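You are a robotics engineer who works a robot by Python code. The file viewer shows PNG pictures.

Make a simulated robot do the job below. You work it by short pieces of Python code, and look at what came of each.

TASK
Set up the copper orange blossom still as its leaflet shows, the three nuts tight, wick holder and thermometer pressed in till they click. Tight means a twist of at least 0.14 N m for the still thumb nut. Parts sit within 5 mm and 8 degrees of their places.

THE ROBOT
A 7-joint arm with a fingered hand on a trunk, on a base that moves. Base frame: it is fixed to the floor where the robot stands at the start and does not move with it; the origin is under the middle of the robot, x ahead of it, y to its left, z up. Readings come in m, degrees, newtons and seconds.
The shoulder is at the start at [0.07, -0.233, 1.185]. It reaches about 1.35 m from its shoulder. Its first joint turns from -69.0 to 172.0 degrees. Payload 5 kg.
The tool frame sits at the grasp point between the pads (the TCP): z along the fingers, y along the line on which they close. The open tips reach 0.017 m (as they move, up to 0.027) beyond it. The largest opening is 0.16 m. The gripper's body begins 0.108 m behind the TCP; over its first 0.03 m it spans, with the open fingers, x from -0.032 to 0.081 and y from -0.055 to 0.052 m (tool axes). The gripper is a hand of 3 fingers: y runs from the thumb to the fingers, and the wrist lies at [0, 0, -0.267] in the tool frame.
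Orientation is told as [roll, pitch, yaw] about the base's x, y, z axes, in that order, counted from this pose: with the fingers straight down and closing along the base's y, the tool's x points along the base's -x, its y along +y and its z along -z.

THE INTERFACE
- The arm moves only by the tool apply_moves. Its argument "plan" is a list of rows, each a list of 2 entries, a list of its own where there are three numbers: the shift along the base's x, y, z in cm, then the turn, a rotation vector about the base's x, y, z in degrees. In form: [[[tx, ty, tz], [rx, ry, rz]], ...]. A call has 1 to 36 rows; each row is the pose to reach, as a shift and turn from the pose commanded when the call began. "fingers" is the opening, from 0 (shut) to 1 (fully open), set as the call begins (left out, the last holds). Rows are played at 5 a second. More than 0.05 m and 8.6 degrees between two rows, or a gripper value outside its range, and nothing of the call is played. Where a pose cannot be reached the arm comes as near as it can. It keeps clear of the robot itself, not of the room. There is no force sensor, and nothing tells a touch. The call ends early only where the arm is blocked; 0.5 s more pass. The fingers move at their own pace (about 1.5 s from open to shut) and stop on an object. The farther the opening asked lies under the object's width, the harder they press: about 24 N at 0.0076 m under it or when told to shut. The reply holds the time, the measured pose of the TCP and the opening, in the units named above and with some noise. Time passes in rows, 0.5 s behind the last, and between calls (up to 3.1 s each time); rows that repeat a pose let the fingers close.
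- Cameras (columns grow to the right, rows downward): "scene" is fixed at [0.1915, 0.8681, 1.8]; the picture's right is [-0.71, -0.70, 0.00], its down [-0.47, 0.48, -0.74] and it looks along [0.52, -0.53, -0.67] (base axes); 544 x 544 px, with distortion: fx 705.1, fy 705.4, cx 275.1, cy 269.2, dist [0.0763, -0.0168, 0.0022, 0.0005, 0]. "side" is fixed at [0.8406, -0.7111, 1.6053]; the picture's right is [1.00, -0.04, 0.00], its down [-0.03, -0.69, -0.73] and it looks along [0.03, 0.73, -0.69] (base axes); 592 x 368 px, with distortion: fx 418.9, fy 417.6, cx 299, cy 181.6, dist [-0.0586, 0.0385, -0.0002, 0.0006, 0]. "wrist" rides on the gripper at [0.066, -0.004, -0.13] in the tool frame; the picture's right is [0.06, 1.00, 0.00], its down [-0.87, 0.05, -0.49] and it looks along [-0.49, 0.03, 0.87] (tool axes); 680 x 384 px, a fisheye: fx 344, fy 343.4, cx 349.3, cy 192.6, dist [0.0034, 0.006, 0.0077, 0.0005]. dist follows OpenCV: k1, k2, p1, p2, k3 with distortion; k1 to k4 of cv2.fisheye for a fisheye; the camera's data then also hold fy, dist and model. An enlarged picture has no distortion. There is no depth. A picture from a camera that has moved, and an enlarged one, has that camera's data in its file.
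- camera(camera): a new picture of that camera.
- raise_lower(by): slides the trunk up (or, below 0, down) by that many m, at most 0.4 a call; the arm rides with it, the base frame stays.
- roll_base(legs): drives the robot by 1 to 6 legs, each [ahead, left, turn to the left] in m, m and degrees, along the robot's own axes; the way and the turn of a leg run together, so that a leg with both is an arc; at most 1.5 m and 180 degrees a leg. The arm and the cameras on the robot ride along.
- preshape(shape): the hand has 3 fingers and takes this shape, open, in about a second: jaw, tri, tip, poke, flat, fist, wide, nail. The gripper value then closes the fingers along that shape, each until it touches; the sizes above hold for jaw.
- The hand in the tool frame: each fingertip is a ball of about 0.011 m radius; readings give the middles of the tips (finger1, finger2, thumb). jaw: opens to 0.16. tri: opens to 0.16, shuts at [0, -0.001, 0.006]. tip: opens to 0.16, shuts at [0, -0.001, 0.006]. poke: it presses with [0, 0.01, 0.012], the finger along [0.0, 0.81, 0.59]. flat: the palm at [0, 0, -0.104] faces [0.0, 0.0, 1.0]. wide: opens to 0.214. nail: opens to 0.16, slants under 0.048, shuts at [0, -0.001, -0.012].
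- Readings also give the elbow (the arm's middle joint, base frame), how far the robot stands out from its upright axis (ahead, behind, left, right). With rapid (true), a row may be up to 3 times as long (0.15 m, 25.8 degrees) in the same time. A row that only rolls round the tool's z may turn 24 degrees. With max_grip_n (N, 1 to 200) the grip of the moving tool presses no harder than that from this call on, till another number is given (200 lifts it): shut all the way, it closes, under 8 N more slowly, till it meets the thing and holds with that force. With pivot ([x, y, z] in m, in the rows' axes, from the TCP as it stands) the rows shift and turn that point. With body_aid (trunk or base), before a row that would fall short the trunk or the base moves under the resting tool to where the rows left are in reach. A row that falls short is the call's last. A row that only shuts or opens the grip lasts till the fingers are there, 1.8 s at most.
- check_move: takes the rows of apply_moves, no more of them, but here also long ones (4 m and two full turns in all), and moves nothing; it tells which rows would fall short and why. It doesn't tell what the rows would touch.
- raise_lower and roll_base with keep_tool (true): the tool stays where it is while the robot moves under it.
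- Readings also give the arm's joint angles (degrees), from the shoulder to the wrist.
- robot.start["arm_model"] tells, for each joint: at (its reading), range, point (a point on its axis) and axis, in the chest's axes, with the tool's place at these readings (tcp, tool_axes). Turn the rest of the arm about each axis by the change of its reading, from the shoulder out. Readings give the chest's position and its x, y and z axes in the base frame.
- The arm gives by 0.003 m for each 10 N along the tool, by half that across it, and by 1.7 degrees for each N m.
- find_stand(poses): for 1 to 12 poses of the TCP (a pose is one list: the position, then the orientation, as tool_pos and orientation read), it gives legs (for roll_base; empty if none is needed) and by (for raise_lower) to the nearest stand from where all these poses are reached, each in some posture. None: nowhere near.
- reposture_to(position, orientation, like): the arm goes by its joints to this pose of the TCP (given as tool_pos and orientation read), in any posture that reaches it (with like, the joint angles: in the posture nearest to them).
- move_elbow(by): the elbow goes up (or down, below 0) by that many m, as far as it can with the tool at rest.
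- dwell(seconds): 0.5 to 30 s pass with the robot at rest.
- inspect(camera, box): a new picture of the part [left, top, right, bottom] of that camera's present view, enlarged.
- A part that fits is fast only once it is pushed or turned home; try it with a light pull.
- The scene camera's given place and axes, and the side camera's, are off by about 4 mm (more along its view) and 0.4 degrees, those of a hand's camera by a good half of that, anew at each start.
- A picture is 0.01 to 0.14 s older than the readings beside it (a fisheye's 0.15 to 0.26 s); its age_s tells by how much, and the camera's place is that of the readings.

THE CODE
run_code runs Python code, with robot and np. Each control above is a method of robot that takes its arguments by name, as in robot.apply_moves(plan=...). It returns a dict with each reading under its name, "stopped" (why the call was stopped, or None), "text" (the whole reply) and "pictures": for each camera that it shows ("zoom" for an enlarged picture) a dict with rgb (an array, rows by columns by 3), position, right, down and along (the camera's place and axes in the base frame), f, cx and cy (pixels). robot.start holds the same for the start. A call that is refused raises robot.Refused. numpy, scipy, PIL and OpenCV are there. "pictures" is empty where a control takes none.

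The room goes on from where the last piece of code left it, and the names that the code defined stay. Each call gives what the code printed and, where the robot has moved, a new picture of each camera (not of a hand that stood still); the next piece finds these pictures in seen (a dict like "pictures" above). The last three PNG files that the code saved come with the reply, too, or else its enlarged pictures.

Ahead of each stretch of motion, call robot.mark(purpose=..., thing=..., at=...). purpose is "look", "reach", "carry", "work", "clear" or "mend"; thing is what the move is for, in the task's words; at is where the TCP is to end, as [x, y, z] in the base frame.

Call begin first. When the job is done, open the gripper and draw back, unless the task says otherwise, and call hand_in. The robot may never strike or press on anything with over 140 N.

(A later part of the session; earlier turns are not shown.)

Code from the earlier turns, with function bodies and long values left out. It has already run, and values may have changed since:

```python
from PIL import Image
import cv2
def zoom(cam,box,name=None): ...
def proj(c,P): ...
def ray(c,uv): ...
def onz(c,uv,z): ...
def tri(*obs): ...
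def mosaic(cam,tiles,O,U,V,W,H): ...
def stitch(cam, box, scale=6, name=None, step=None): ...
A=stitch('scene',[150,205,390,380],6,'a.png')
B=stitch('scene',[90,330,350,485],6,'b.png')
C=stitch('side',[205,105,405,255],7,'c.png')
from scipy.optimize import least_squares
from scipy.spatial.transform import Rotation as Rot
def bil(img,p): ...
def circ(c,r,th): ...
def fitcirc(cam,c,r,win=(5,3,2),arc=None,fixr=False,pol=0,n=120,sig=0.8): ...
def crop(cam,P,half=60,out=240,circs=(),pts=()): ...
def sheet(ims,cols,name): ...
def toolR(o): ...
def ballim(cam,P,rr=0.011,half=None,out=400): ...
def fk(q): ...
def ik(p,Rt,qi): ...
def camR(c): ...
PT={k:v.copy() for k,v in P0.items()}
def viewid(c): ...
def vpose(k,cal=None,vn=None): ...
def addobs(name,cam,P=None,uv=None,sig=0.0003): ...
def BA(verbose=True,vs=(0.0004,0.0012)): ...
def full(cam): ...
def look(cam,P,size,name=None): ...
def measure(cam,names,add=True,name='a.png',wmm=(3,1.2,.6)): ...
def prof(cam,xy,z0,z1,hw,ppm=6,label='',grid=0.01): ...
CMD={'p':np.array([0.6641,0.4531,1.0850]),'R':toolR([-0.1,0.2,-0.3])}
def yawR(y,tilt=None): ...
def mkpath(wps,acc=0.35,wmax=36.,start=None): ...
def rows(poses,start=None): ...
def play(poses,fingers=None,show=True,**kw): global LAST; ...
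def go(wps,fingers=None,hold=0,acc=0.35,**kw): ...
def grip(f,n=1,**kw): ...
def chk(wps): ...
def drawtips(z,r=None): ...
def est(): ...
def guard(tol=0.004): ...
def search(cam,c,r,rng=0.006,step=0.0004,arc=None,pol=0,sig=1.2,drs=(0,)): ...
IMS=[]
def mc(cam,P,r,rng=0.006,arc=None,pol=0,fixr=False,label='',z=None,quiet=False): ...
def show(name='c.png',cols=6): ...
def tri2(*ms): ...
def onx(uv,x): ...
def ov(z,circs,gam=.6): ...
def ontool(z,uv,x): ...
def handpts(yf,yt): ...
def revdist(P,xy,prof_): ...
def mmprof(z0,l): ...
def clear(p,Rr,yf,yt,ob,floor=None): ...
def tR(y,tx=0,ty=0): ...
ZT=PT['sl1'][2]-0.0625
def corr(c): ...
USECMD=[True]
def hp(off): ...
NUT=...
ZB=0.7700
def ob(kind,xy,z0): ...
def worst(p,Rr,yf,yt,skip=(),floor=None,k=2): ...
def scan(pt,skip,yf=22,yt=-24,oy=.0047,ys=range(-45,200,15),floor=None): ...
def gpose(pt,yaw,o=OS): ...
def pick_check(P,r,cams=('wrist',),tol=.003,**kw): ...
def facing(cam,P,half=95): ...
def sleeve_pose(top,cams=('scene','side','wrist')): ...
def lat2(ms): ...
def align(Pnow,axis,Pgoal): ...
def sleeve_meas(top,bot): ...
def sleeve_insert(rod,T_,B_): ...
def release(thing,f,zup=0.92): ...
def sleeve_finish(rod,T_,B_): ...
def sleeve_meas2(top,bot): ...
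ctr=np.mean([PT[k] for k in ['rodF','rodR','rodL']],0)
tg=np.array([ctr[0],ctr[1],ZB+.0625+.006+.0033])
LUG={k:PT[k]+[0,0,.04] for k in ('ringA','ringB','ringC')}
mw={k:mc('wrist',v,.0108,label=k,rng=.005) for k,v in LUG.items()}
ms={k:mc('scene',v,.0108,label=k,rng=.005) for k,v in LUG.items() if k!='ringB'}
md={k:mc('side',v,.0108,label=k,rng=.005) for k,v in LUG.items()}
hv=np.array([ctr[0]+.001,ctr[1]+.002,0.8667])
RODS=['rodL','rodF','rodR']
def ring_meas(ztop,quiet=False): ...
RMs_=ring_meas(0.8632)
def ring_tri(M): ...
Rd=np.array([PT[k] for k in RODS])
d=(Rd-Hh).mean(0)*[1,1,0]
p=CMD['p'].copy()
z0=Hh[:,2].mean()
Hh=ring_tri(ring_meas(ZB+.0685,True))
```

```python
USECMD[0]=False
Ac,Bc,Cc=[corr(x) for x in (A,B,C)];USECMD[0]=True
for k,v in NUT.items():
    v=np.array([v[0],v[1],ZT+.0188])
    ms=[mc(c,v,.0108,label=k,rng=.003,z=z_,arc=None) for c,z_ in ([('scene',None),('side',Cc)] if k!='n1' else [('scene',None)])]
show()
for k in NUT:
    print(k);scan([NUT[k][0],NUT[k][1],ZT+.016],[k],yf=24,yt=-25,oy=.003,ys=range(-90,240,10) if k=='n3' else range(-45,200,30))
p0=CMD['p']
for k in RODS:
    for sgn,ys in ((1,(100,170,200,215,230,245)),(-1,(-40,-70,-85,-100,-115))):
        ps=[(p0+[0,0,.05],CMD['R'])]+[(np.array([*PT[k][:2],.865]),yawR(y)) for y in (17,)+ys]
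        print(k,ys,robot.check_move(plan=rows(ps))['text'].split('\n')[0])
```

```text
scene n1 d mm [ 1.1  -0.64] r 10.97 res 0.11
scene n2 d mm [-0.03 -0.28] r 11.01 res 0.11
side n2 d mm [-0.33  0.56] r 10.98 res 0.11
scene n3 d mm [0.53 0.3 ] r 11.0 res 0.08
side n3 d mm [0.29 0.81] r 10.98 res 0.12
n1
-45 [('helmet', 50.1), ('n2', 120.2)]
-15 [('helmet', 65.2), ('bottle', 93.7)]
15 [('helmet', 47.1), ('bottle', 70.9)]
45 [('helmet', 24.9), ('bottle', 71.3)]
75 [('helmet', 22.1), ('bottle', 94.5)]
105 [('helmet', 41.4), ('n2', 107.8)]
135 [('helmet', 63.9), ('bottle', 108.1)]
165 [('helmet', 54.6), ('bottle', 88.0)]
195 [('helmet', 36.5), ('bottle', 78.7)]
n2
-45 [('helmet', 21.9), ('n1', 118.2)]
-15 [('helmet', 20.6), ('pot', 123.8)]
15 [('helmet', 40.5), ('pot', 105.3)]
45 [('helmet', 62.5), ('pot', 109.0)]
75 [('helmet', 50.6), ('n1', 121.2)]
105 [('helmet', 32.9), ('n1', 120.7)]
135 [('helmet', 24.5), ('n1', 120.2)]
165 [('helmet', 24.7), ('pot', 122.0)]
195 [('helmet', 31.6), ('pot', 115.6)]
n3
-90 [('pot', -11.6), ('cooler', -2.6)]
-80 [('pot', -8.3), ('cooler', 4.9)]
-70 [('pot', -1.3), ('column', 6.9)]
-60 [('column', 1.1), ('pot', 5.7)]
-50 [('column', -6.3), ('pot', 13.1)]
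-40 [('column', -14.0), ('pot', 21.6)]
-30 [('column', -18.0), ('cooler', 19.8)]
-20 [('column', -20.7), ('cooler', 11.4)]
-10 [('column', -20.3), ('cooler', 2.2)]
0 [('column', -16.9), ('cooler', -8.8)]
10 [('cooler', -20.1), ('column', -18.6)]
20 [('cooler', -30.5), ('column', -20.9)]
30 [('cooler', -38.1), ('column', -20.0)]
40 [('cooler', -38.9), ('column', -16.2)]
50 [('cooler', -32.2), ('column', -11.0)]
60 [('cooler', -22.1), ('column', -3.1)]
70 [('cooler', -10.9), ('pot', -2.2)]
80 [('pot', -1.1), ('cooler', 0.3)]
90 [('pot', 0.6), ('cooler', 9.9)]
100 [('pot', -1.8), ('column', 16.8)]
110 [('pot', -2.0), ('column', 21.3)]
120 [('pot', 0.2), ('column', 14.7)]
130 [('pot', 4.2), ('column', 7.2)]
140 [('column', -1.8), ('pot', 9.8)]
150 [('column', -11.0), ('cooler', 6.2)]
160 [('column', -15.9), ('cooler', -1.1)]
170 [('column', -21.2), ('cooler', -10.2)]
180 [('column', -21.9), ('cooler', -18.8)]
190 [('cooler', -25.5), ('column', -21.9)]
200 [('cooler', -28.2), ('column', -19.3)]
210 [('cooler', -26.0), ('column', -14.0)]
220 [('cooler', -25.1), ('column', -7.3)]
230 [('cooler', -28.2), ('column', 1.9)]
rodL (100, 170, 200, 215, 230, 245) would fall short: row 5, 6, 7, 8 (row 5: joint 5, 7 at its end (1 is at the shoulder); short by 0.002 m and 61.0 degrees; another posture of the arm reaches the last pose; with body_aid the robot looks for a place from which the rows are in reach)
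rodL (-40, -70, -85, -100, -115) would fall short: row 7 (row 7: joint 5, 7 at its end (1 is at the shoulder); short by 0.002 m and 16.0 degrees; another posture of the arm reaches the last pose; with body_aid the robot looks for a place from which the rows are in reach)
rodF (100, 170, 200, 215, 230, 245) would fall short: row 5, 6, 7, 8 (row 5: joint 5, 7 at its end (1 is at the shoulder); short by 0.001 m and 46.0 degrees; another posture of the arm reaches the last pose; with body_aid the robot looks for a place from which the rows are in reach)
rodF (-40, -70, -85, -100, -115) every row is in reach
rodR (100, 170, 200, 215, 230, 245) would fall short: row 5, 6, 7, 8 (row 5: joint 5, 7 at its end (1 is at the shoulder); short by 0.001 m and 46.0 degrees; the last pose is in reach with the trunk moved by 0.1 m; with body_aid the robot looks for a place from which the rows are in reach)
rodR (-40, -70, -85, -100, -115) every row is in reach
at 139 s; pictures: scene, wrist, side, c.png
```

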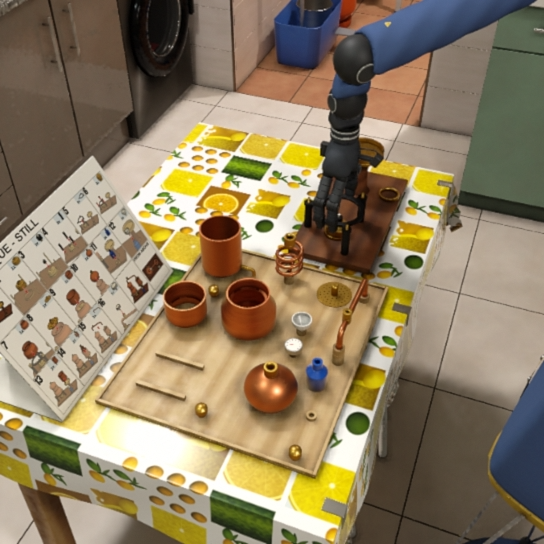

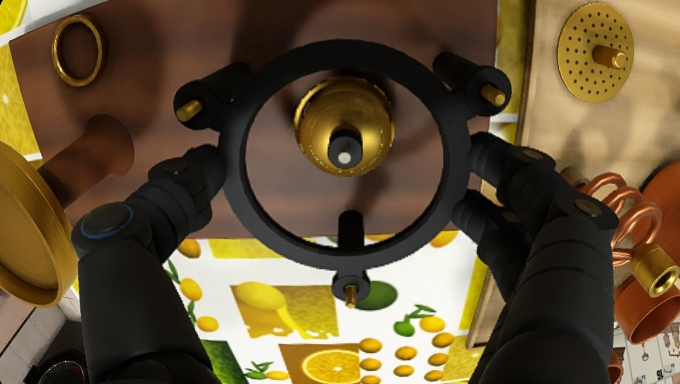

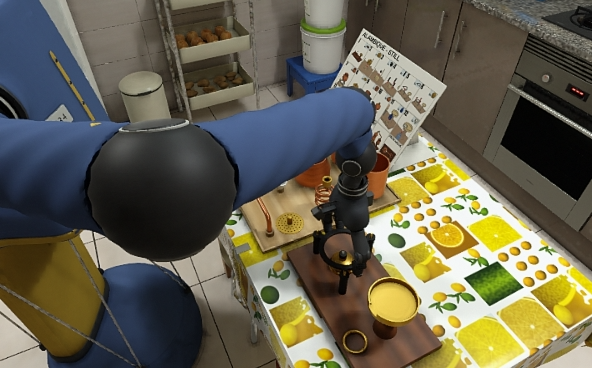

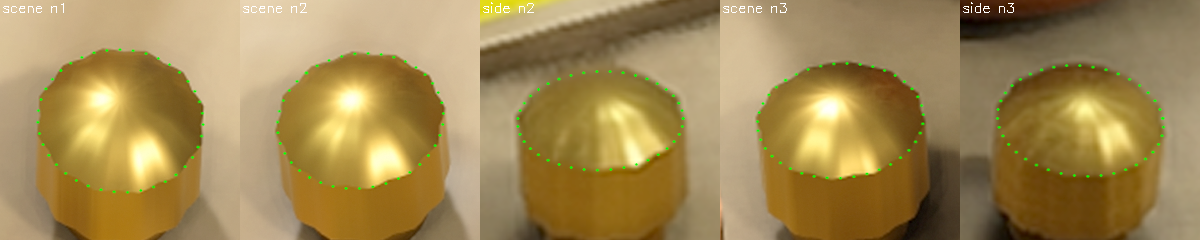

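```python
NUT['n1'][:2]+=[.0011,-.0006];NUT['n2'][:2]+=[-.0002,.0001];NUT['n3'][:2]+=[.0004,.0005]
HN=.0188  # height of the top of the fluted band over the nut's foot
release('ring',.79)
p=CMD['p'].copy();go([((p[0],p[1],.90),None,.12)])
Hh=ring_tri(ring_meas(ZB+.0685,True));print(Hh.round(4));IMS.clear();ZR=Hh[:,2].mean()
ON=np.array([0,.003,.0055])
n=np.array([*NUT['n2'][:2],ZT+HN]);g=gpose([n[0],n[1],ZT+.016],125,ON)
robot.mark(purpose='reach',thing='thumb nut',at=list(map(float,g)))
go([((p[0]-.02,p[1]+.05,.945),30,.2,.04),((g[0],g[1],.93),125,.24,.06),((g[0],g[1],.815),125,.12)],fingers=.17);est()
mw=mc('wrist',n,.011,label='nut',rng=.005);mc('scene',n,.011,label='nut',rng=.005);show()
```

```text
t 140.4 n 1 cmd [ 0.9692 -0.1275  0.8416] err mm [ 1.8 -0.9 -0.3] deg [ 0.25 -0.13  0.1 ] open 0.1258 tips [[0.0149, 0.0732, 0.0063], [-0.0153, 0.0731, 0.0059], [-0.0001, -0.076, 0.005]] q [113.7, 34.3, -122.8, 106.1, -66.6, 13.1, 51.3]
t 141.9 n 5 cmd [ 0.9692 -0.1275  0.9   ] err mm [ 1.  -1.1  1.4] deg [ 0.25 -0.13  0.1 ] open 0.1266 tips [[0.0149, 0.0732, 0.0063], [-0.0153, 0.0731, 0.0059], [0.0, -0.0753, 0.0043]] q [117.9, 34.6, -121.5, 106.4, -69.4, 17.2, 51.0]
[[ 0.9102 -0.086   0.8385]
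 [ 1.0339 -0.0997  0.8381]
 [ 0.9602 -0.1999  0.8382]]
t 147.5 n 23 cmd [0.8178 0.4162 0.815 ] err mm [1.2 0.5 0.4] deg [0. 0. 0.] open 0.0274 tips [[0.0147, 0.0235, 0.0061], [-0.0149, 0.0241, 0.0063], [0.0002, -0.0255, 0.005]] q [114.2, -17.2, -117.6, 90.8, -54.6, 22.4, -15.8]
bias mm: reading [1.2 0.5 0.4] camera [ 1.3  3.1 -0.7]
wrist nut d mm [-0.34 -1.34] r 11.14 res 0.12
scene nut d mm [ 0.24 -0.25] r 10.94 res 0.11
at 147 s; pictures: scene, wrist, side, c.png
```

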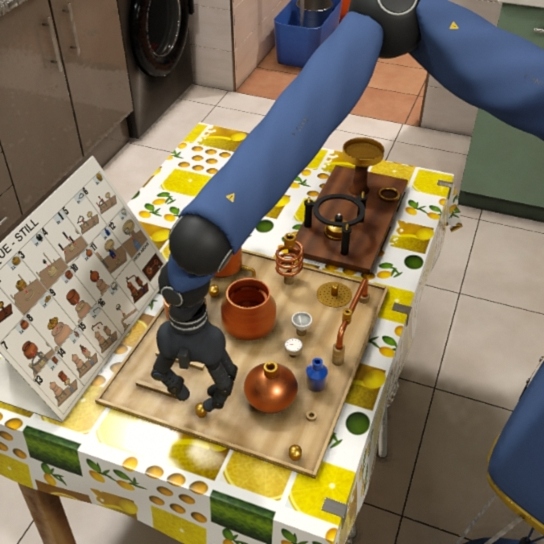

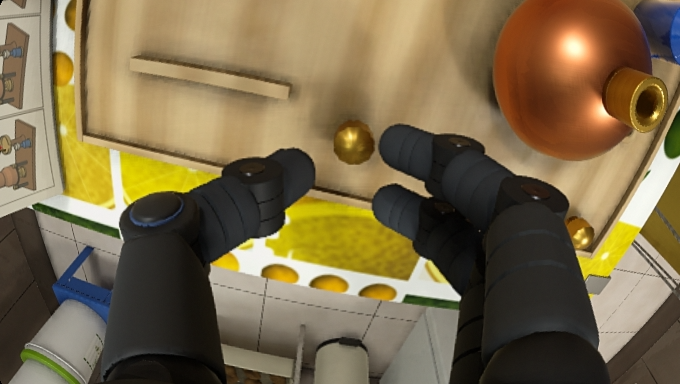

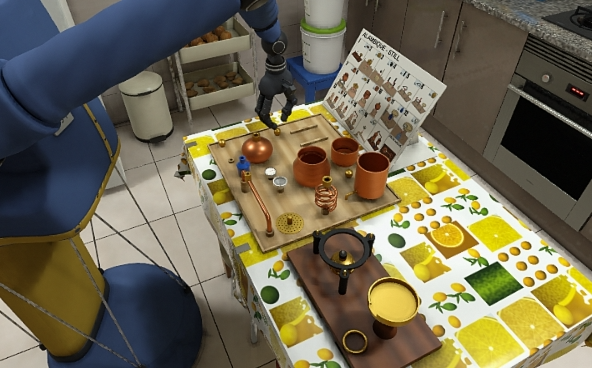

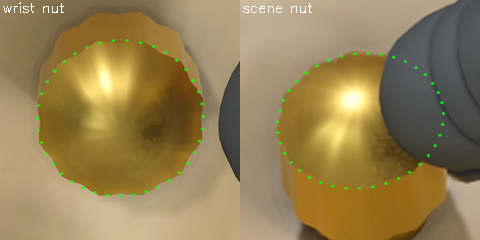

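```python
def nut_pick(n,yaw,mw):
    e=(mw[1]-n)*[1,1,0];CMD['p']-=e*.8
    g=gpose([n[0],n[1],ZT+.0150],yaw,ON)
    go([(g+[0,0,.018],yaw,.05,0),(g,yaw,.035)]);guard(.0045)
    pick_check(n,.011,tol=.0035)
    grip(0,max_grip_n=12)
    m=mc('wrist',n,.011,label='held',rng=.005);o=CMD['R'].T@(m[1]-CMD['p']);print('band top in tool',(o*1e3).round(1));return o
def nut_meas(top,cams=('scene','side','wrist')):
    return {c:mc(c,top,.011,label='nut',rng=.005) for c in cams}
o=nut_pick(n,125,mw)
rod=PT['rodF'];hv=np.array([rod[0],rod[1],rod[2]+.007+HN])-yawR(125)@o
robot.mark(purpose='carry',thing='thumb nut',at=list(map(float,hv-[0,0,.012])))
p=CMD['p'].copy()
go([((p[0],p[1],.94),None,.18,.06),((hv[0],hv[1],.94),125,.24,.04),(hv,125,.1)]);est()
top=hp(o);M=nut_meas(top);print(tri2(M['scene'],M['side']),top,rod)
show()
z1=look('scene',top-[0,0,.012],0.06);z2=look('side',top-[0,0,.012],0.06);z3=look('wrist',top-[0,0,.008],0.05)
N_=tri2(M['scene'],M['side'])[0];cs=[(N_,.011),(N_-[0,0,.0123],.011),(N_-[0,0,HN],.008),(rod,.002)];sheet([ov(z1,cs),ov(z2,cs),ov(z3,cs)],2,'a.png')
```

```text
t 149.0 n 6 cmd [0.8178 0.4162 0.7768] err mm [ 2.1  0.1 -0.3] deg [-0.06  0.08  0.1 ] open 0.0274 tips [[0.0147, 0.0235, 0.0061], [-0.0149, 0.0241, 0.0063], [0.0002, -0.0255, 0.005]] q [109.4, -16.9, -117.2, 89.6, -57.1, 18.5, -17.7]
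wrist check d mm [-0.23  0.63] r 11.1 res 0.13
t 150.5 n 1 cmd [0.8178 0.4162 0.7768] err mm [ 2.4  0.  -0.2] deg [0. 0. 0.] open 0.0114 tips [[0.0145, 0.0131, 0.0065], [-0.0143, 0.0159, 0.006], [0.0003, -0.0177, 0.0044]] q [109.4, -16.9, -117.2, 89.6, -57.1, 18.5, -17.7]
wrist held d mm [-1.13  1.31] r 11.1 res 0.13
band top in tool [-1.7  3.2  1.7]
t 156.0 n 22 cmd [ 1.0377 -0.0999  0.8787] err mm [ 2.8 -2.4  1.7] deg [0. 0. 0.] open 0.0114 tips [[0.0145, 0.0131, 0.0065], [-0.015, 0.0151, 0.0056], [0.0003, -0.0177, 0.0044]] q [116.6, 27.1, -126.1, 95.5, -64.7, 20.9, -59.6]
bias mm: reading [ 2.8 -2.4  1.7] camera [3.  0.4 0.9]
scene nut d mm [ 4.42 -4.63] r 11.13 res 0.12
side nut d mm [ 2.86 -0.2 ] r 10.76 res 0.06
wrist nut d mm [0.1  0.29] r 11.1 res 0.11
(array([ 1.03640624, -0.10246952,  0.87933525]), array([0.02, 0.02])) [ 1.03416494 -0.10030356  0.87699469] [ 1.03416494 -0.10030356  0.85119469]
at 156 s; pictures: scene, wrist, side, c.png, a.png
```

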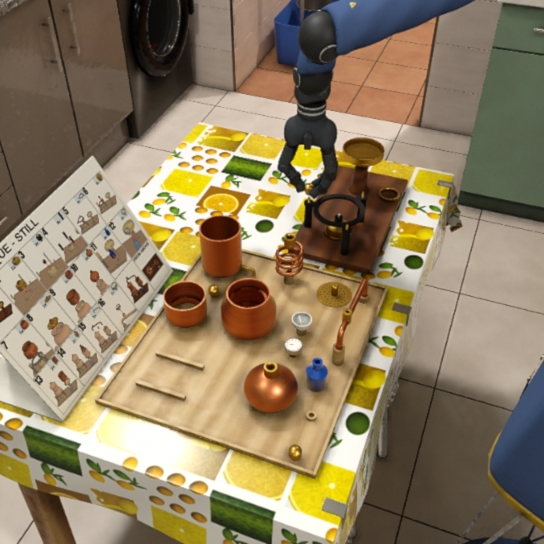

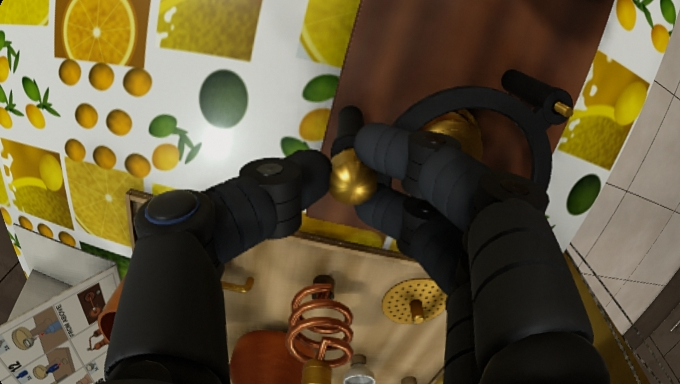

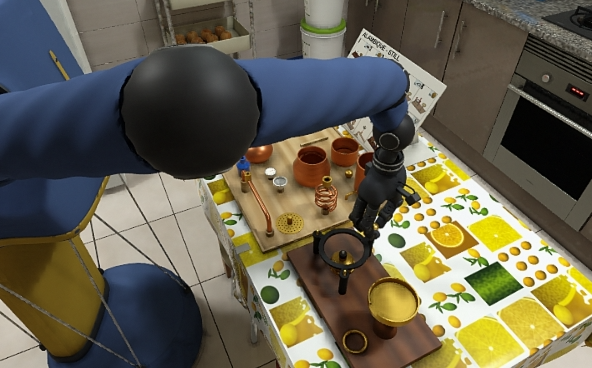

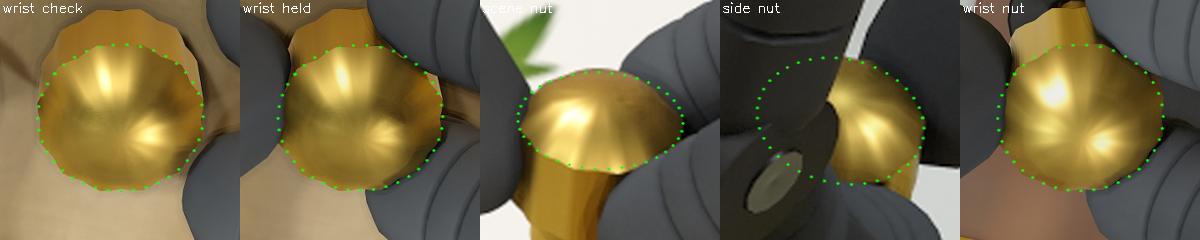

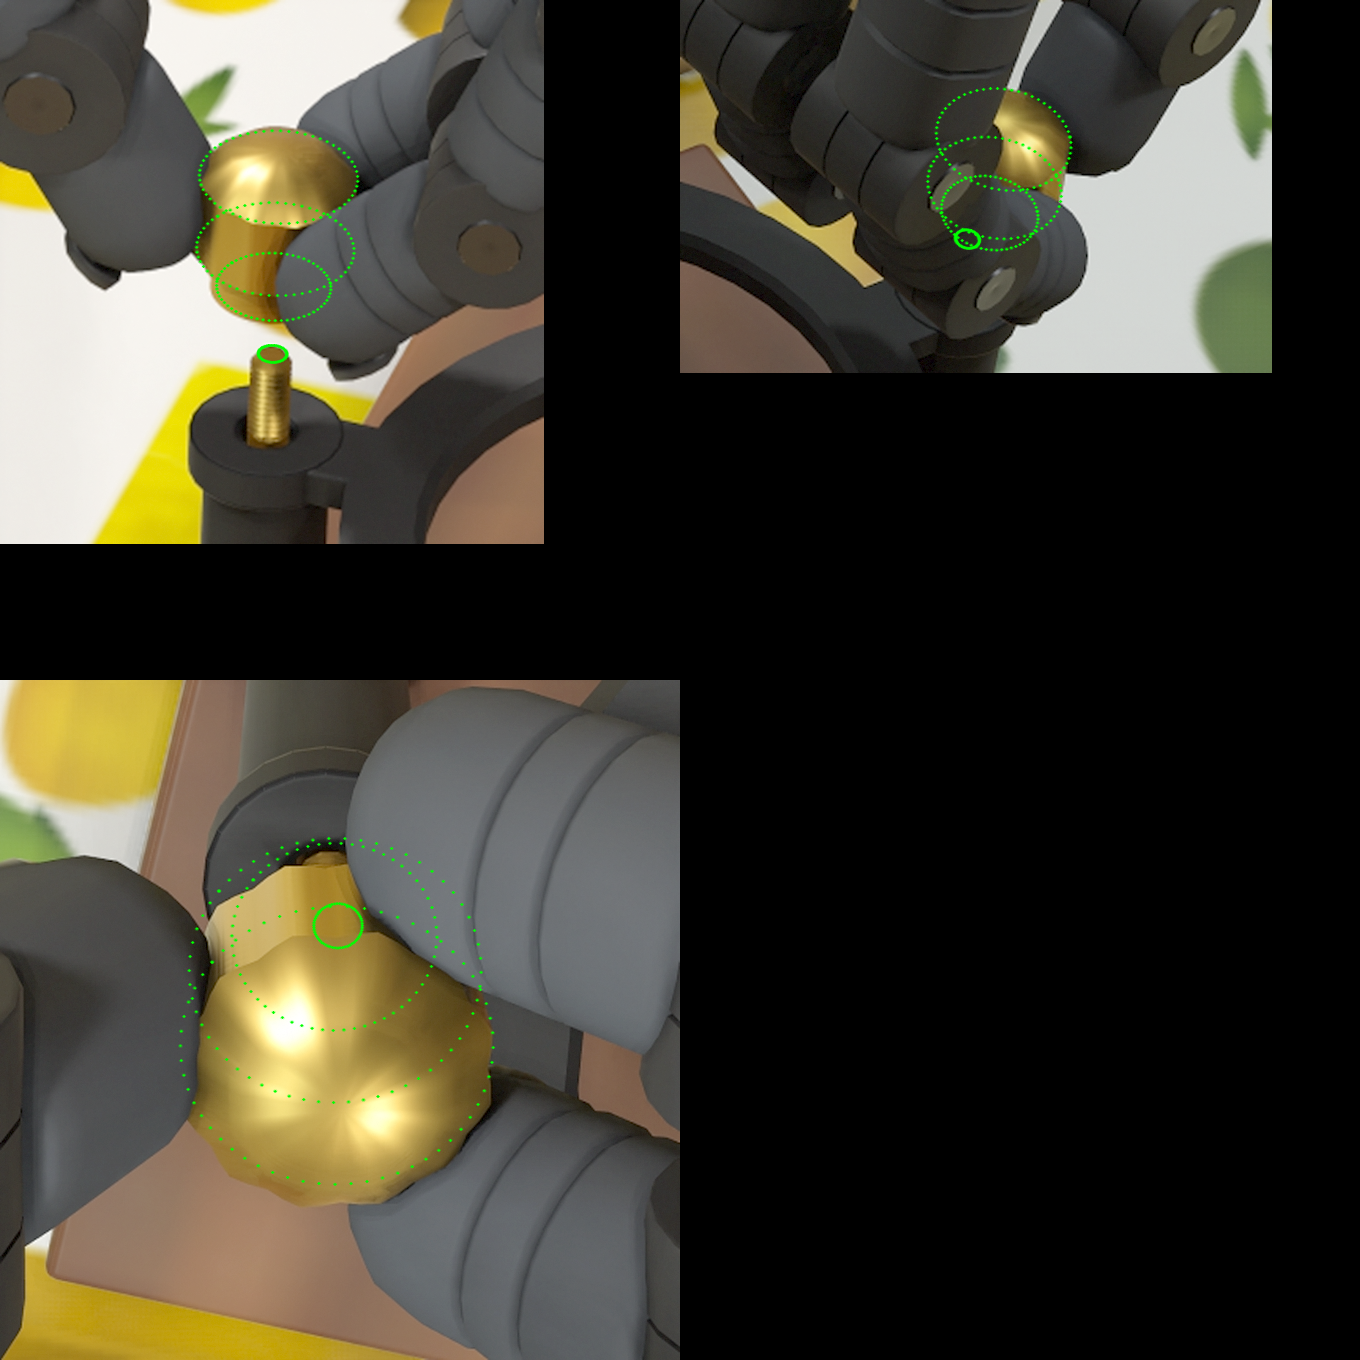

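```python
def nut_where(top):
    M=nut_meas(top,('scene','side'));N_=tri2(M['scene'],M['side'])[0];N_[:2]=lat2([M['scene'],M['side']]);return N_
N_=nut_where(N_);goal=rod+[0,0,HN+.002]
go([(CMD['p']+goal-N_,None,.02)])
N_=nut_where(goal);print('off',((N_-goal)*1e3).round(2))
d=(goal-N_);p=CMD['p'].copy()
go([(p+d*[1,1,.5],None,.01,.001),(p+d-[0,0,.006],None,.012)]);est()
N_=nut_where(goal-[0,0,.006]);print('foot under tip mm',((rod[2]-N_[2]+HN)*1e3).round(2),((N_-rod)*1e3).round(2));show()
z1=look('scene',N_-[0,0,.016],0.06);sheet([ov(z1,[(N_,.011),(N_-[0,0,HN],.0085)])],1,'a.png')
```

```text
scene nut d mm [ 0.05 -0.03] r 11.08 res 0.13
side nut d mm [-0.11  0.06] r 10.69 res 0.06
t 156.9 n 3 cmd [ 1.0356 -0.0979  0.8713] err mm [ 3.7 -0.5  0. ] deg [0. 0. 0.] open 0.0114 tips [[0.0145, 0.0131, 0.0065], [-0.015, 0.0151, 0.0056], [0.0003, -0.0177, 0.0044]] q [116.0, 27.1, -126.1, 95.8, -64.4, 20.3, -59.2]
scene nut d mm [-0.07  1.05] r 11.08 res 0.11
side nut d mm [0.61 0.51] r 10.57 res 0.06
off [ 0.55  0.33 -0.34]
t 157.8 n 3 cmd [ 1.035  -0.0982  0.8656] err mm [ 2.1 -1.9  1.3] deg [0.  0.  0.1] open 0.0114 tips [[0.0145, 0.0131, 0.0065], [-0.015, 0.0151, 0.0056], [0.0003, -0.0177, 0.0044]] q [115.6, 27.2, -126.1, 95.9, -64.2, 19.8, -59.1]
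bias mm: reading [ 2.1 -1.9  1.3] camera [ 1.  -0.8 -0.8]
scene nut d mm [-0.62 -0.89] r 11.11 res 0.13
side nut d mm [-0.48  0.26] r 10.59 res 0.06
foot under tip mm 3.44 [-0.78 -0.7  15.36]
at 158 s; pictures: scene, wrist, side, c.png, a.png
```

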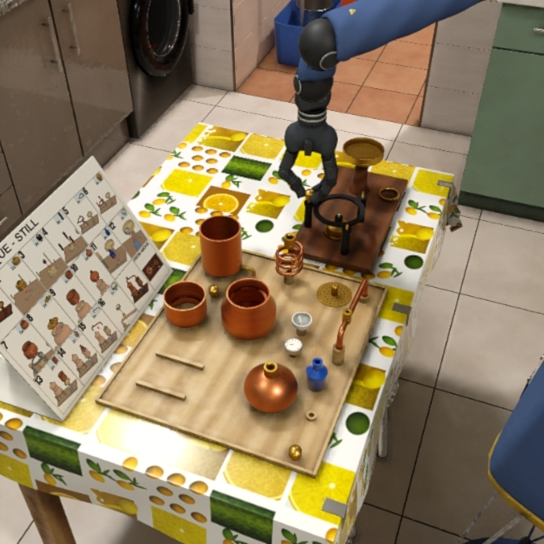

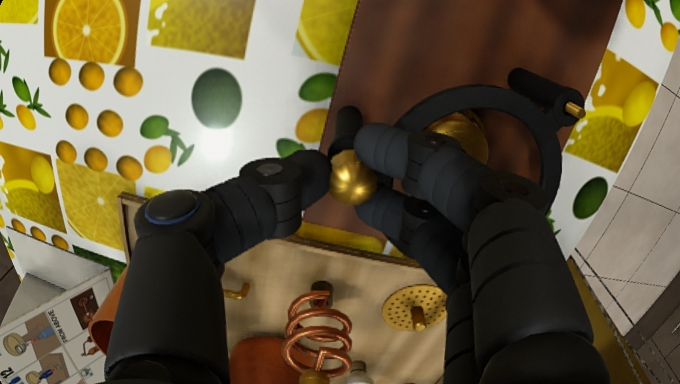

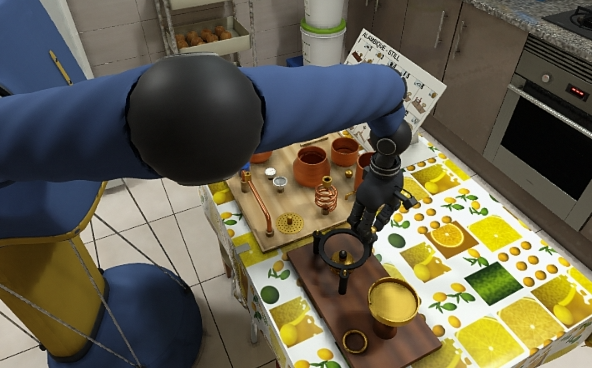

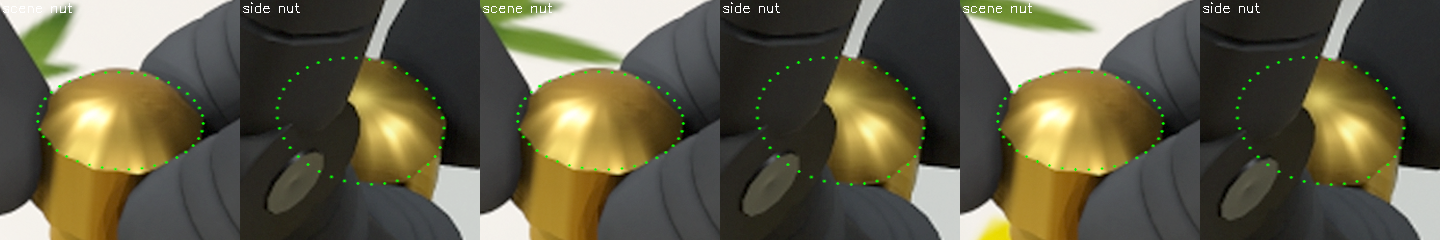

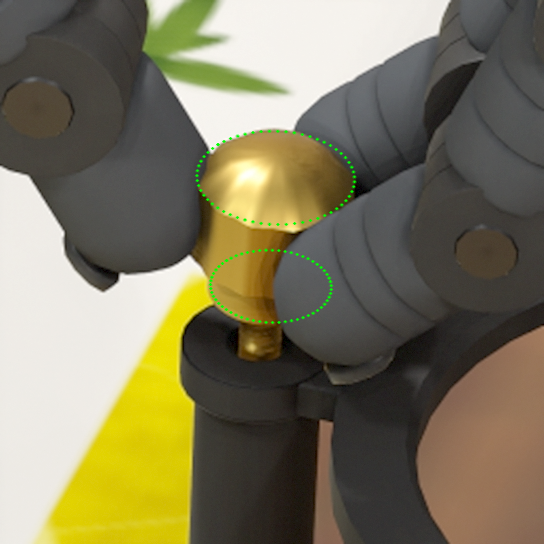

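```python
def nut_gap(zg):
    """gap between the nut's foot and the lug, from the scene camera, with the nut on the rod's axis"""
    m=mc('scene',[rod[0],rod[1],zg],.011,label='nut',rng=.005,quiet=True);z,c,r=m
    o_,d_=ray(z,proj(z,c)[0]);t=((rod[:2]-o_[:2])@d_[:2])/(d_[:2]@d_[:2]);P=o_+t*d_
    return P[2]-HN-ZR,np.linalg.norm(P[:2]-rod[:2])
print(np.array(nut_gap(N_[2]))*1e3)
for i in range(2):
    z0=nut_gap(N_[2])[0]
    go([(CMD['p']+[.0003,.0003,-.003],None,.012)])
    g1=nut_gap(z0+HN+ZR-.002);print('gap mm',np.round(np.array(g1)*1e3,2));N_[2]=g1[0]+HN+ZR
    if z0-g1[0]<.002: break
est();show()
z1=look('scene',N_-[0,0,.016],0.06);sheet([ov(z1,[(N_,.011),(N_-[0,0,HN],.0085)])],1,'a.png')
```

```text
[9.12101686 1.06078876]
t 158.4 n 2 cmd [ 1.0353 -0.0979  0.8626] err mm [ 1.7 -2.1  0.4] deg [0.  0.  0.1] open 0.0114 tips [[0.0145, 0.0131, 0.0065], [-0.015, 0.0151, 0.0056], [0.0003, -0.0177, 0.0044]] q [115.4, 27.2, -126.2, 95.9, -64.0, 19.6, -59.1]
gap mm [6.3  0.64]
t 159.1 n 2 cmd [ 1.0356 -0.0976  0.8596] err mm [ 2.7 -2.5  1.2] deg [0. 0. 0.] open 0.0115 tips [[0.0145, 0.0131, 0.0065], [-0.015, 0.0151, 0.0056], [0.0003, -0.0177, 0.0044]] q [115.2, 27.1, -126.2, 95.8, -64.0, 19.5, -59.2]
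gap mm [3.18 0.14]
bias mm: reading [ 2.7 -2.5  1.2] camera [ 1.9 -1.  -0.1]
at 159 s; pictures: scene, wrist, side, c.png, a.png
```

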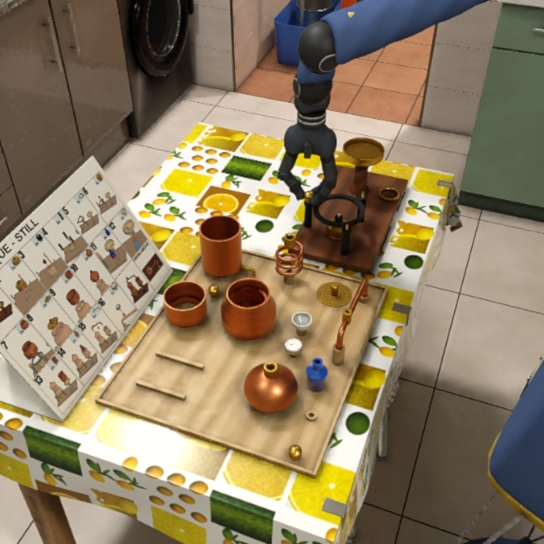

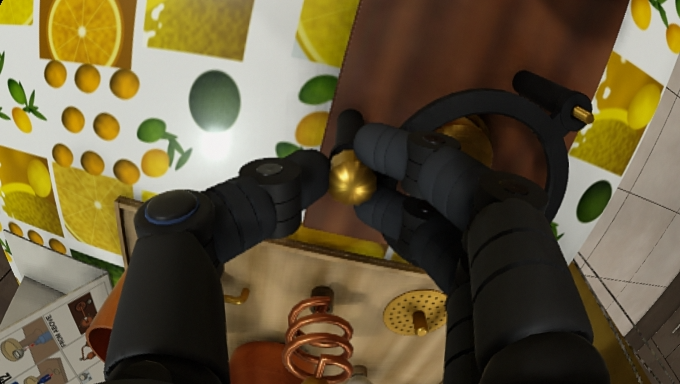

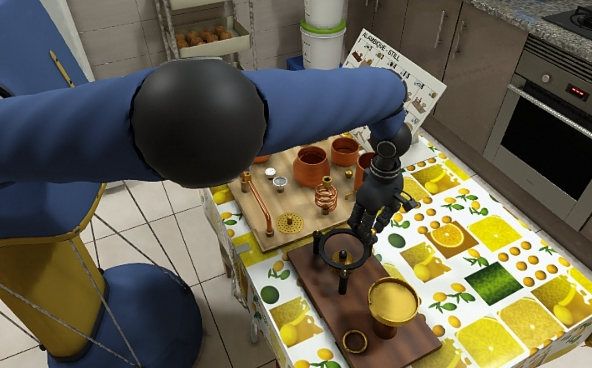

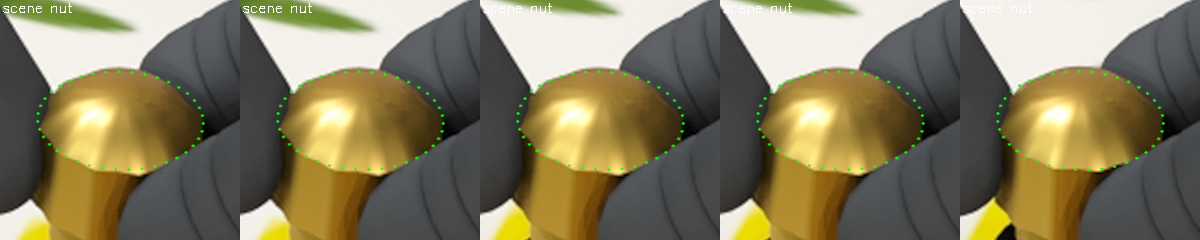

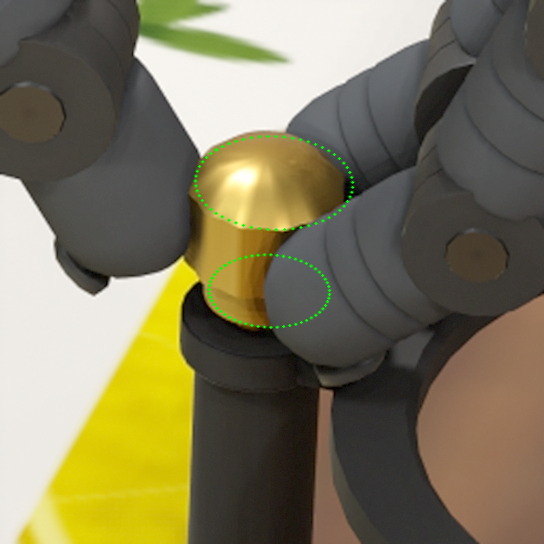

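```python
robot.mark(purpose='work',thing='thumb nut (screw down)',at=list(map(float,CMD['p']-[0,0,.003])))
go([(CMD['p']-[0,0,.0018],None,.012)])
g1=nut_gap(ZR+HN+.002);print('gap mm',np.round(np.array(g1)*1e3,2));est()
def intool(zguess):
    m=mc('wrist',[*(CMD['p']+CMD['R']@np.array([0,.003,0]))[:2],zguess],.011,label='nut',rng=.005,quiet=True)
    return CMD['R'].T@(m[1]-CMD['p'])
def cyaw(): return np.degrees(np.arctan2(-CMD['R'][0,1],CMD['R'][1,1]))
def turn(deg,piv,dz=0,step=8.4,fingers=None,pre=0,ramp=2,**kw):
    """turn the hand about the upright through the tool point piv"""
    n=int(np.ceil(abs(deg)/step))+ramp;w=np.ones(n)
    for i in range(ramp): w[i]=w[-1-i]=(i+1)/(ramp+1)
    t=np.cumsum(w)/w.sum();c=CMD['p']+CMD['R']@np.array(piv);ps=[(CMD['p'].copy(),CMD['R'].copy())]*pre
    for s_ in t:
        Rz=Rot.from_euler('z',deg*s_,degrees=True).as_matrix();ps.append((c+Rz@(CMD['p']-c)+[0,0,dz*s_],Rz@CMD['R']))
    return play(ps,fingers,**kw)
o=intool(ZR+HN+g1[0]+.001);print(o*1e3)
show()
```

```text
t 159.7 n 1 cmd [ 1.0356 -0.0976  0.8578] err mm [ 0.8 -1.5  2.6] deg [0. 0. 0.] open 0.0115 tips [[0.0145, 0.0131, 0.0065], [-0.015, 0.0151, 0.0056], [0.0003, -0.0177, 0.0044]] q [115.1, 27.1, -126.2, 95.7, -64.0, 19.5, -59.2]
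gap mm [3.16 0.11]
bias mm: reading [ 0.8 -1.5  2.6] camera [ 2.1 -0.9  1.9]
[ 0.92365963  2.30240986 -3.39673506]
at 160 s; pictures: scene, wrist, side, c.png
```

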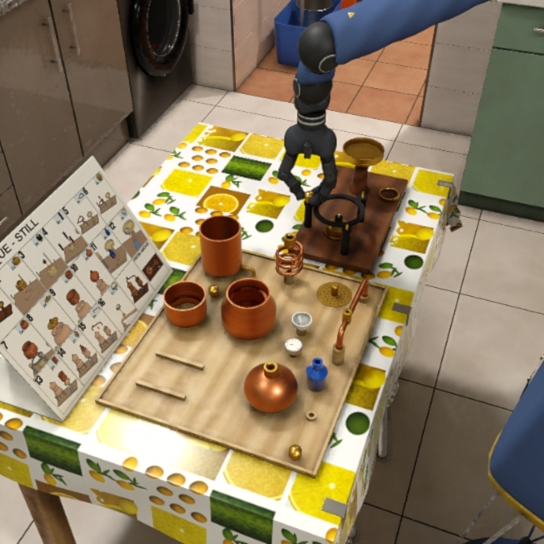

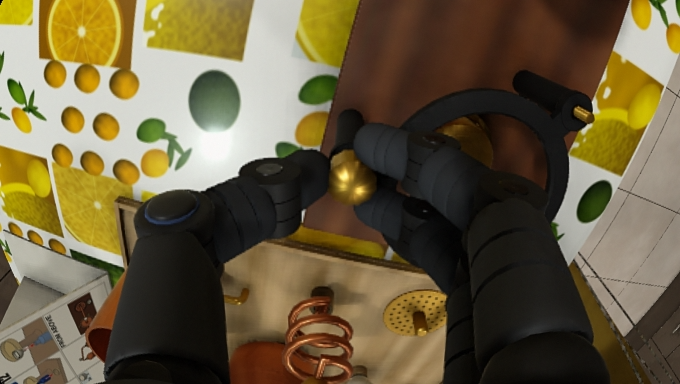

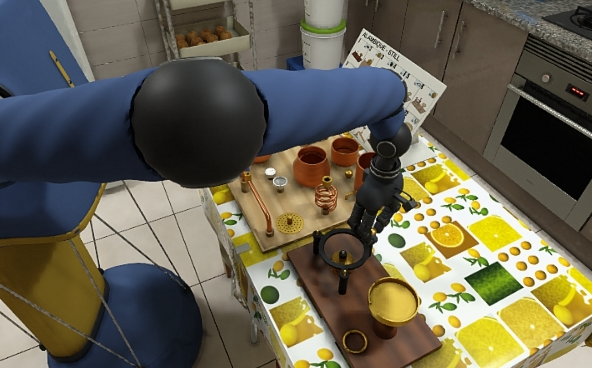

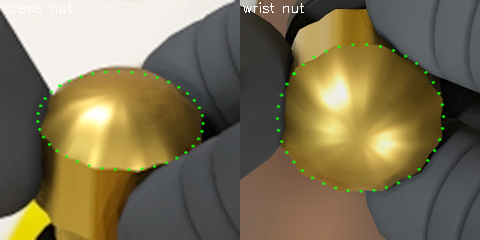

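```python
piv=np.array([-.0011,.0025,0])
def nutpics(name='a.png'):
    P=np.array([rod[0],rod[1],ZR+.010])
    zs=[look('scene',P,0.05),look('side',P,0.05),look('wrist',P+[0,0,.008],0.045)]
    ims=[(255*(z['rgb']/255.)**.65).astype(np.uint8) for z in zs]
    ims=[cv2.resize(i,(int(i.shape[1]*420/i.shape[0]),420)) for i in ims]
    Image.fromarray(np.hstack(ims)).save(name);return zs
try: turn(-215,piv,dz=-.0005,step=16)
except robot.Refused as e:
    print('refused',e);turn(-215,piv,dz=-.0005)
print('gap',np.round(np.array(nut_gap(ZR+HN+.002))*1e3,2),cyaw());est();show();nutpics();
```

```text
t 163.1 n 16 cmd [ 1.0305 -0.097   0.8573] err mm [ 2.8 -1.5  1.2] deg [-0.3 -0.   0.2] open 0.0118 tips [[0.0154, 0.0119, 0.0055], [-0.0147, 0.0168, 0.0065], [0.0003, -0.0177, 0.0044]] q [109.6, 30.0, -116.4, 95.5, -72.4, 14.8, 153.4]
gap [2.55 0.01] -89.99999999999999
bias mm: reading [ 2.8 -1.5  1.2] camera [ 0.6 -1.9  0.4]
at 163 s; pictures: scene, wrist, side, c.png, a.png
```

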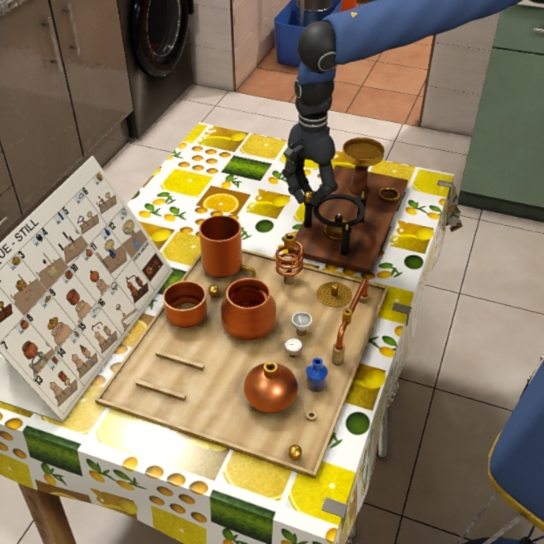

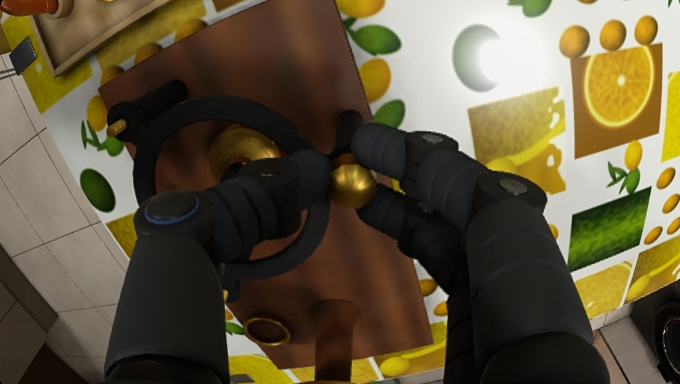

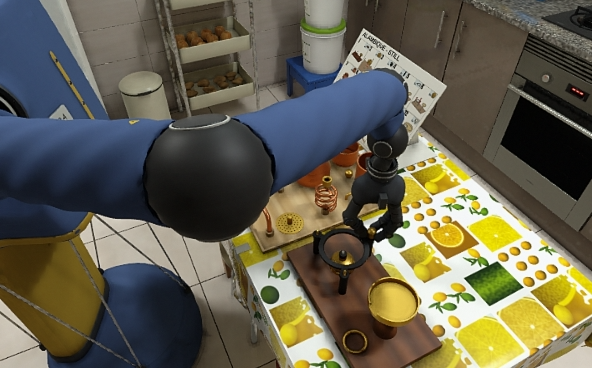

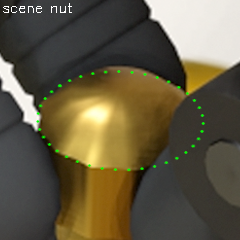

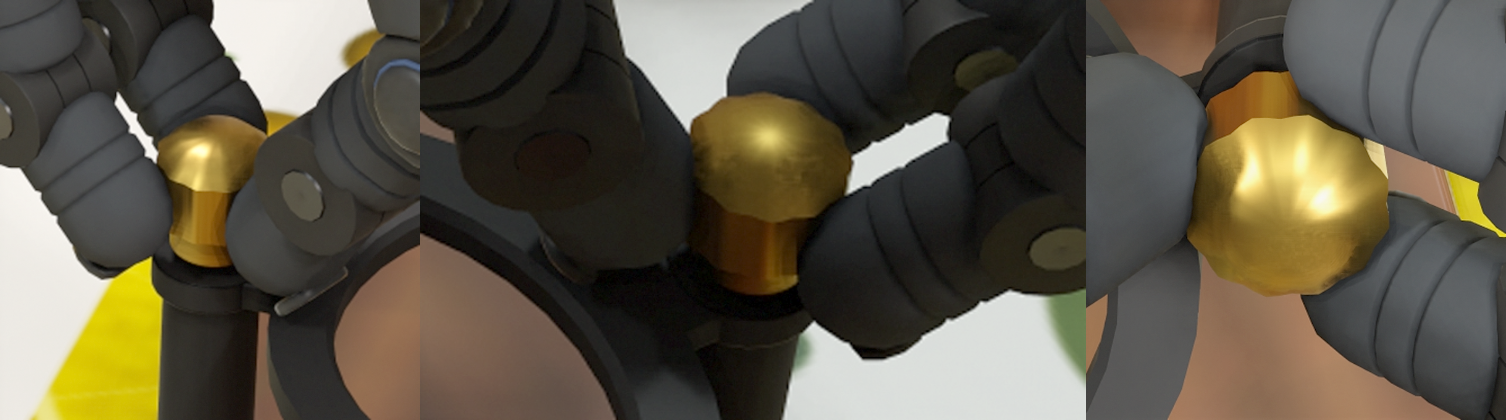

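```python
AX=CMD['p']+CMD['R']@np.array([-.0015,.0025,0]);print(AX-rod)
PV=np.array([0,.0028,0])
def spin(y1,z1,step,fingers=None,pre=1,ramp=2,**kw):
    """turn to the yaw y1 about the axis AX, easing the tool point PV onto that axis"""
    y0=YAW[0];n=int(np.ceil(abs(y1-y0)/step))+ramp;w=np.ones(n)
    for i in range(ramp): w[i]=w[-1-i]=(i+1)/(ramp+1)
    t=np.cumsum(w)/w.sum();c0=CMD['p']+CMD['R']@PV;c1=np.array([AX[0],AX[1],z1]);ps=[(CMD['p'].copy(),CMD['R'].copy())]*pre
    dR=CMD['R']@yawR(y0).T
    for s_ in t:
        Rr=yawR(y0+(y1-y0)*s_);ps.append((c0+(c1-c0)*s_-Rr@PV,Rr))
    r=play(ps,fingers,**kw);YAW[0]=y1;return r
YAW=[-90];ZC=.8586
def gap():
    g_=nut_gap(ZR+HN+.001);print('gap mm',np.round(np.array(g_)*1e3,2));return g_[0]
spin(170,ZC,20,fingers=.17);gap()
print('nut in tool',intool(ZR+HN+.002)*1e3)
spin(-95,ZC-.0003,16,fingers=0,max_grip_n=8);gap();est();show();nutpics();
```

```text
[-0.0012012   0.00178481  0.00613934]
t 167.8 n 16 cmd [ 1.0334 -0.0958  0.8586] err mm [ 2.3 -1.6 -0.6] deg [0.13 0.18 0.1 ] open 0.0278 tips [[0.0152, 0.0239, 0.0051], [-0.0147, 0.0238, 0.006], [0.0003, -0.026, 0.005]] q [122.6, 21.2, -140.2, 97.7, -49.7, 25.2, -98.2]
gap mm [2.56 0.02]
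nut in tool [ 0.33210097  3.09554117 -0.46812295]
t 173.0 n 20 cmd [ 1.0302 -0.0983  0.8583] err mm [ 1.1 -2.6 -0.8] deg [-0.28  0.23 -0.1 ] open 0.0103 tips [[0.014, 0.0161, 0.0056], [-0.015, 0.0149, 0.0057], [-0.0001, -0.0154, 0.0054]] q [109.6, 30.1, -116.7, 95.6, -72.3, 14.9, 158.7]
gap mm [1.81 0.15]
bias mm: reading [ 1.1 -2.6 -0.8] camera [ 0.4 -2.6 -1.5]
at 173 s; pictures: scene, wrist, side, c.png, a.png
```

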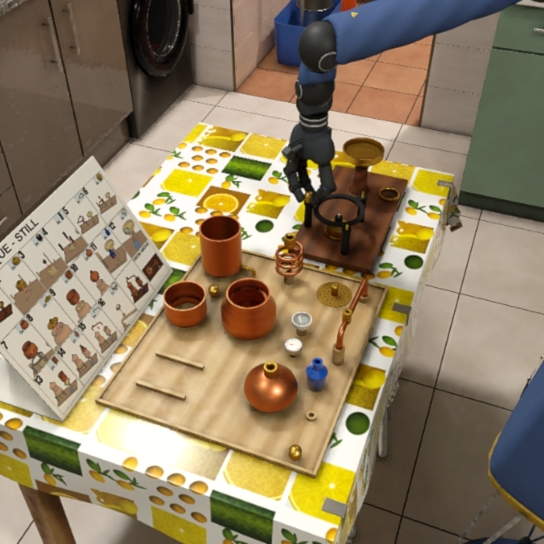

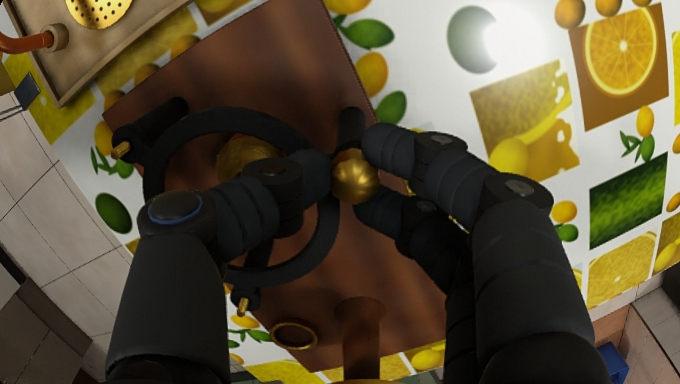

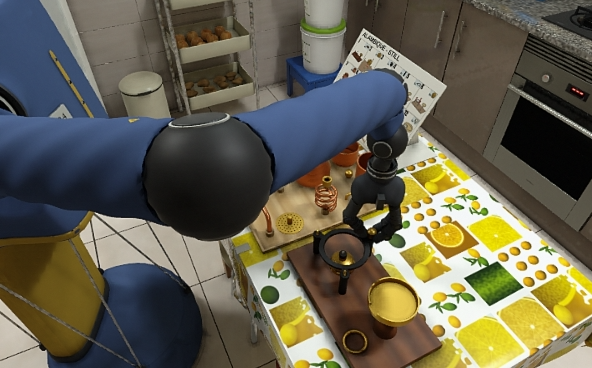

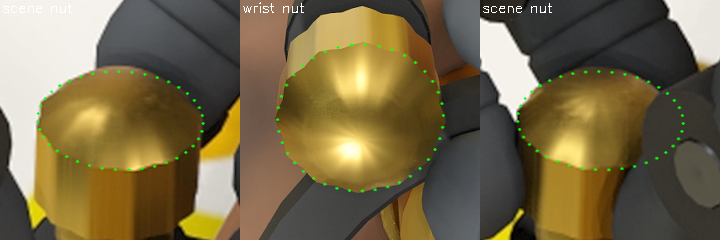

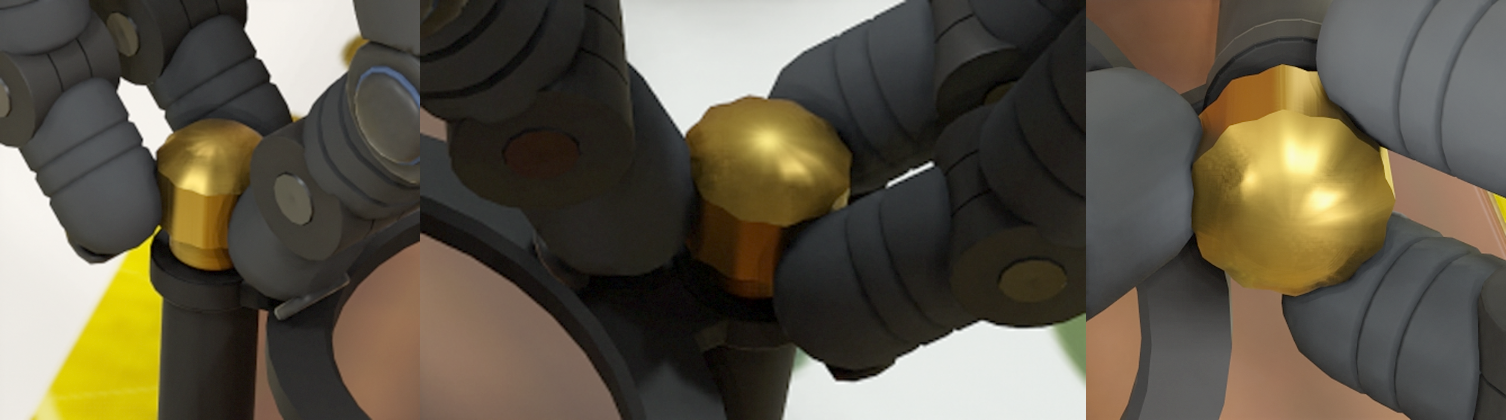

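```python
def wpic():
    return corr(robot.camera(camera='wrist')['pictures']['wrist'])
def wtwist(a,b):
    """turn (deg, base axes) and shift (mm) of the hand camera between two wrist pictures, from the still background"""
    ga,gb=[cv2.cvtColor(x['rgb'],cv2.COLOR_RGB2GRAY) for x in (a,b)]
    ga,gb=[cv2.normalize(np.sqrt(x.astype(np.float32)/x.mean()),None,0,255,cv2.NORM_MINMAX).astype(np.uint8) for x in (ga,gb)]
    mask=np.full(ga.shape,255,np.uint8);cv2.fillPoly(mask,[np.array([(85,384),(110,190),(230,135),(340,110),(470,115),(570,170),(610,384),(425,384),(400,260),(345,230),(250,265),(245,384)])],0)
    p=cv2.goodFeaturesToTrack(ga,400,.01,6,mask=mask);q,s_,_=cv2.calcOpticalFlowPyrLK(ga,gb,p,None,winSize=(13,13),maxLevel=2)
    p=p[s_[:,0]>0,0];q=q[s_[:,0]>0,0]
    P=np.array([onz(a,uv,.76) for uv in p]);ok=np.linalg.norm(P[:,:2]-a['position'][:2],axis=1)<.45;P=P[ok];q=q[ok];p=p[ok]
    def f(x):
        c=dict(a);Rr=Rot.from_rotvec(x[:3]).as_matrix()
        for k in('right','down','along'): c[k]=Rr@a[k]
        c['position']=a['position']+x[3:];return (proj(c,P)-proj(a,P)-(q-p)).ravel()
    o_=least_squares(f,np.zeros(6),loss='cauchy',f_scale=.15,x_scale=1e-3)
    return np.degrees(o_.x[:3]).round(3),(o_.x[3:]*1e3).round(2),len(P)
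ZC=.8594;gprev=.00181
for i in range(3):
    a=wpic();grip(.17,show=False);print('twist on letting go',wtwist(a,wpic()))
    spin(170,ZC,20,pre=0,show=False)
    spin(-95,ZC-.0003,16,fingers=0,max_grip_n=8);g_=gap()
    if gprev-g_<.0006 or g_<.0005: break
    gprev=g_
est();show();nutpics();
```

```text
twist on letting go (array([ 0.091,  0.031, -0.635]), array([1.39, 1.38, 0.57]), 231)
t 182.7 n 20 cmd [ 1.0302 -0.0983  0.8591] err mm [ 1.3 -2.   1.2] deg [-0.21 -0.08  0.  ] open 0.0082 tips [[0.0147, 0.0152, 0.0056], [-0.0148, 0.0164, 0.0063], [-0.0003, -0.0154, 0.0047]] q [109.1, 30.4, -115.5, 95.6, -73.1, 14.4, 158.5]
gap mm [1.21 0.31]
twist on letting go (array([ 0.034,  0.045, -1.191]), array([ 1.67,  0.01, -0.14]), 260)
t 192.4 n 20 cmd [ 1.0302 -0.0983  0.8591] err mm [ 2.3 -2.6 -0.3] deg [-0.09  0.11  0.1 ] open 0.0071 tips [[0.0149, 0.0165, 0.0067], [-0.0148, 0.015, 0.0073], [-0.0002, -0.0161, 0.0047]] q [108.9, 30.5, -115.2, 95.4, -73.4, 14.4, 158.1]
gap mm [0.48 0.13]
bias mm: reading [ 2.3 -2.6 -0.3] camera [ 0.8 -1.5 -1.6]
at 192 s; pictures: scene, wrist, side, c.png, a.png
```

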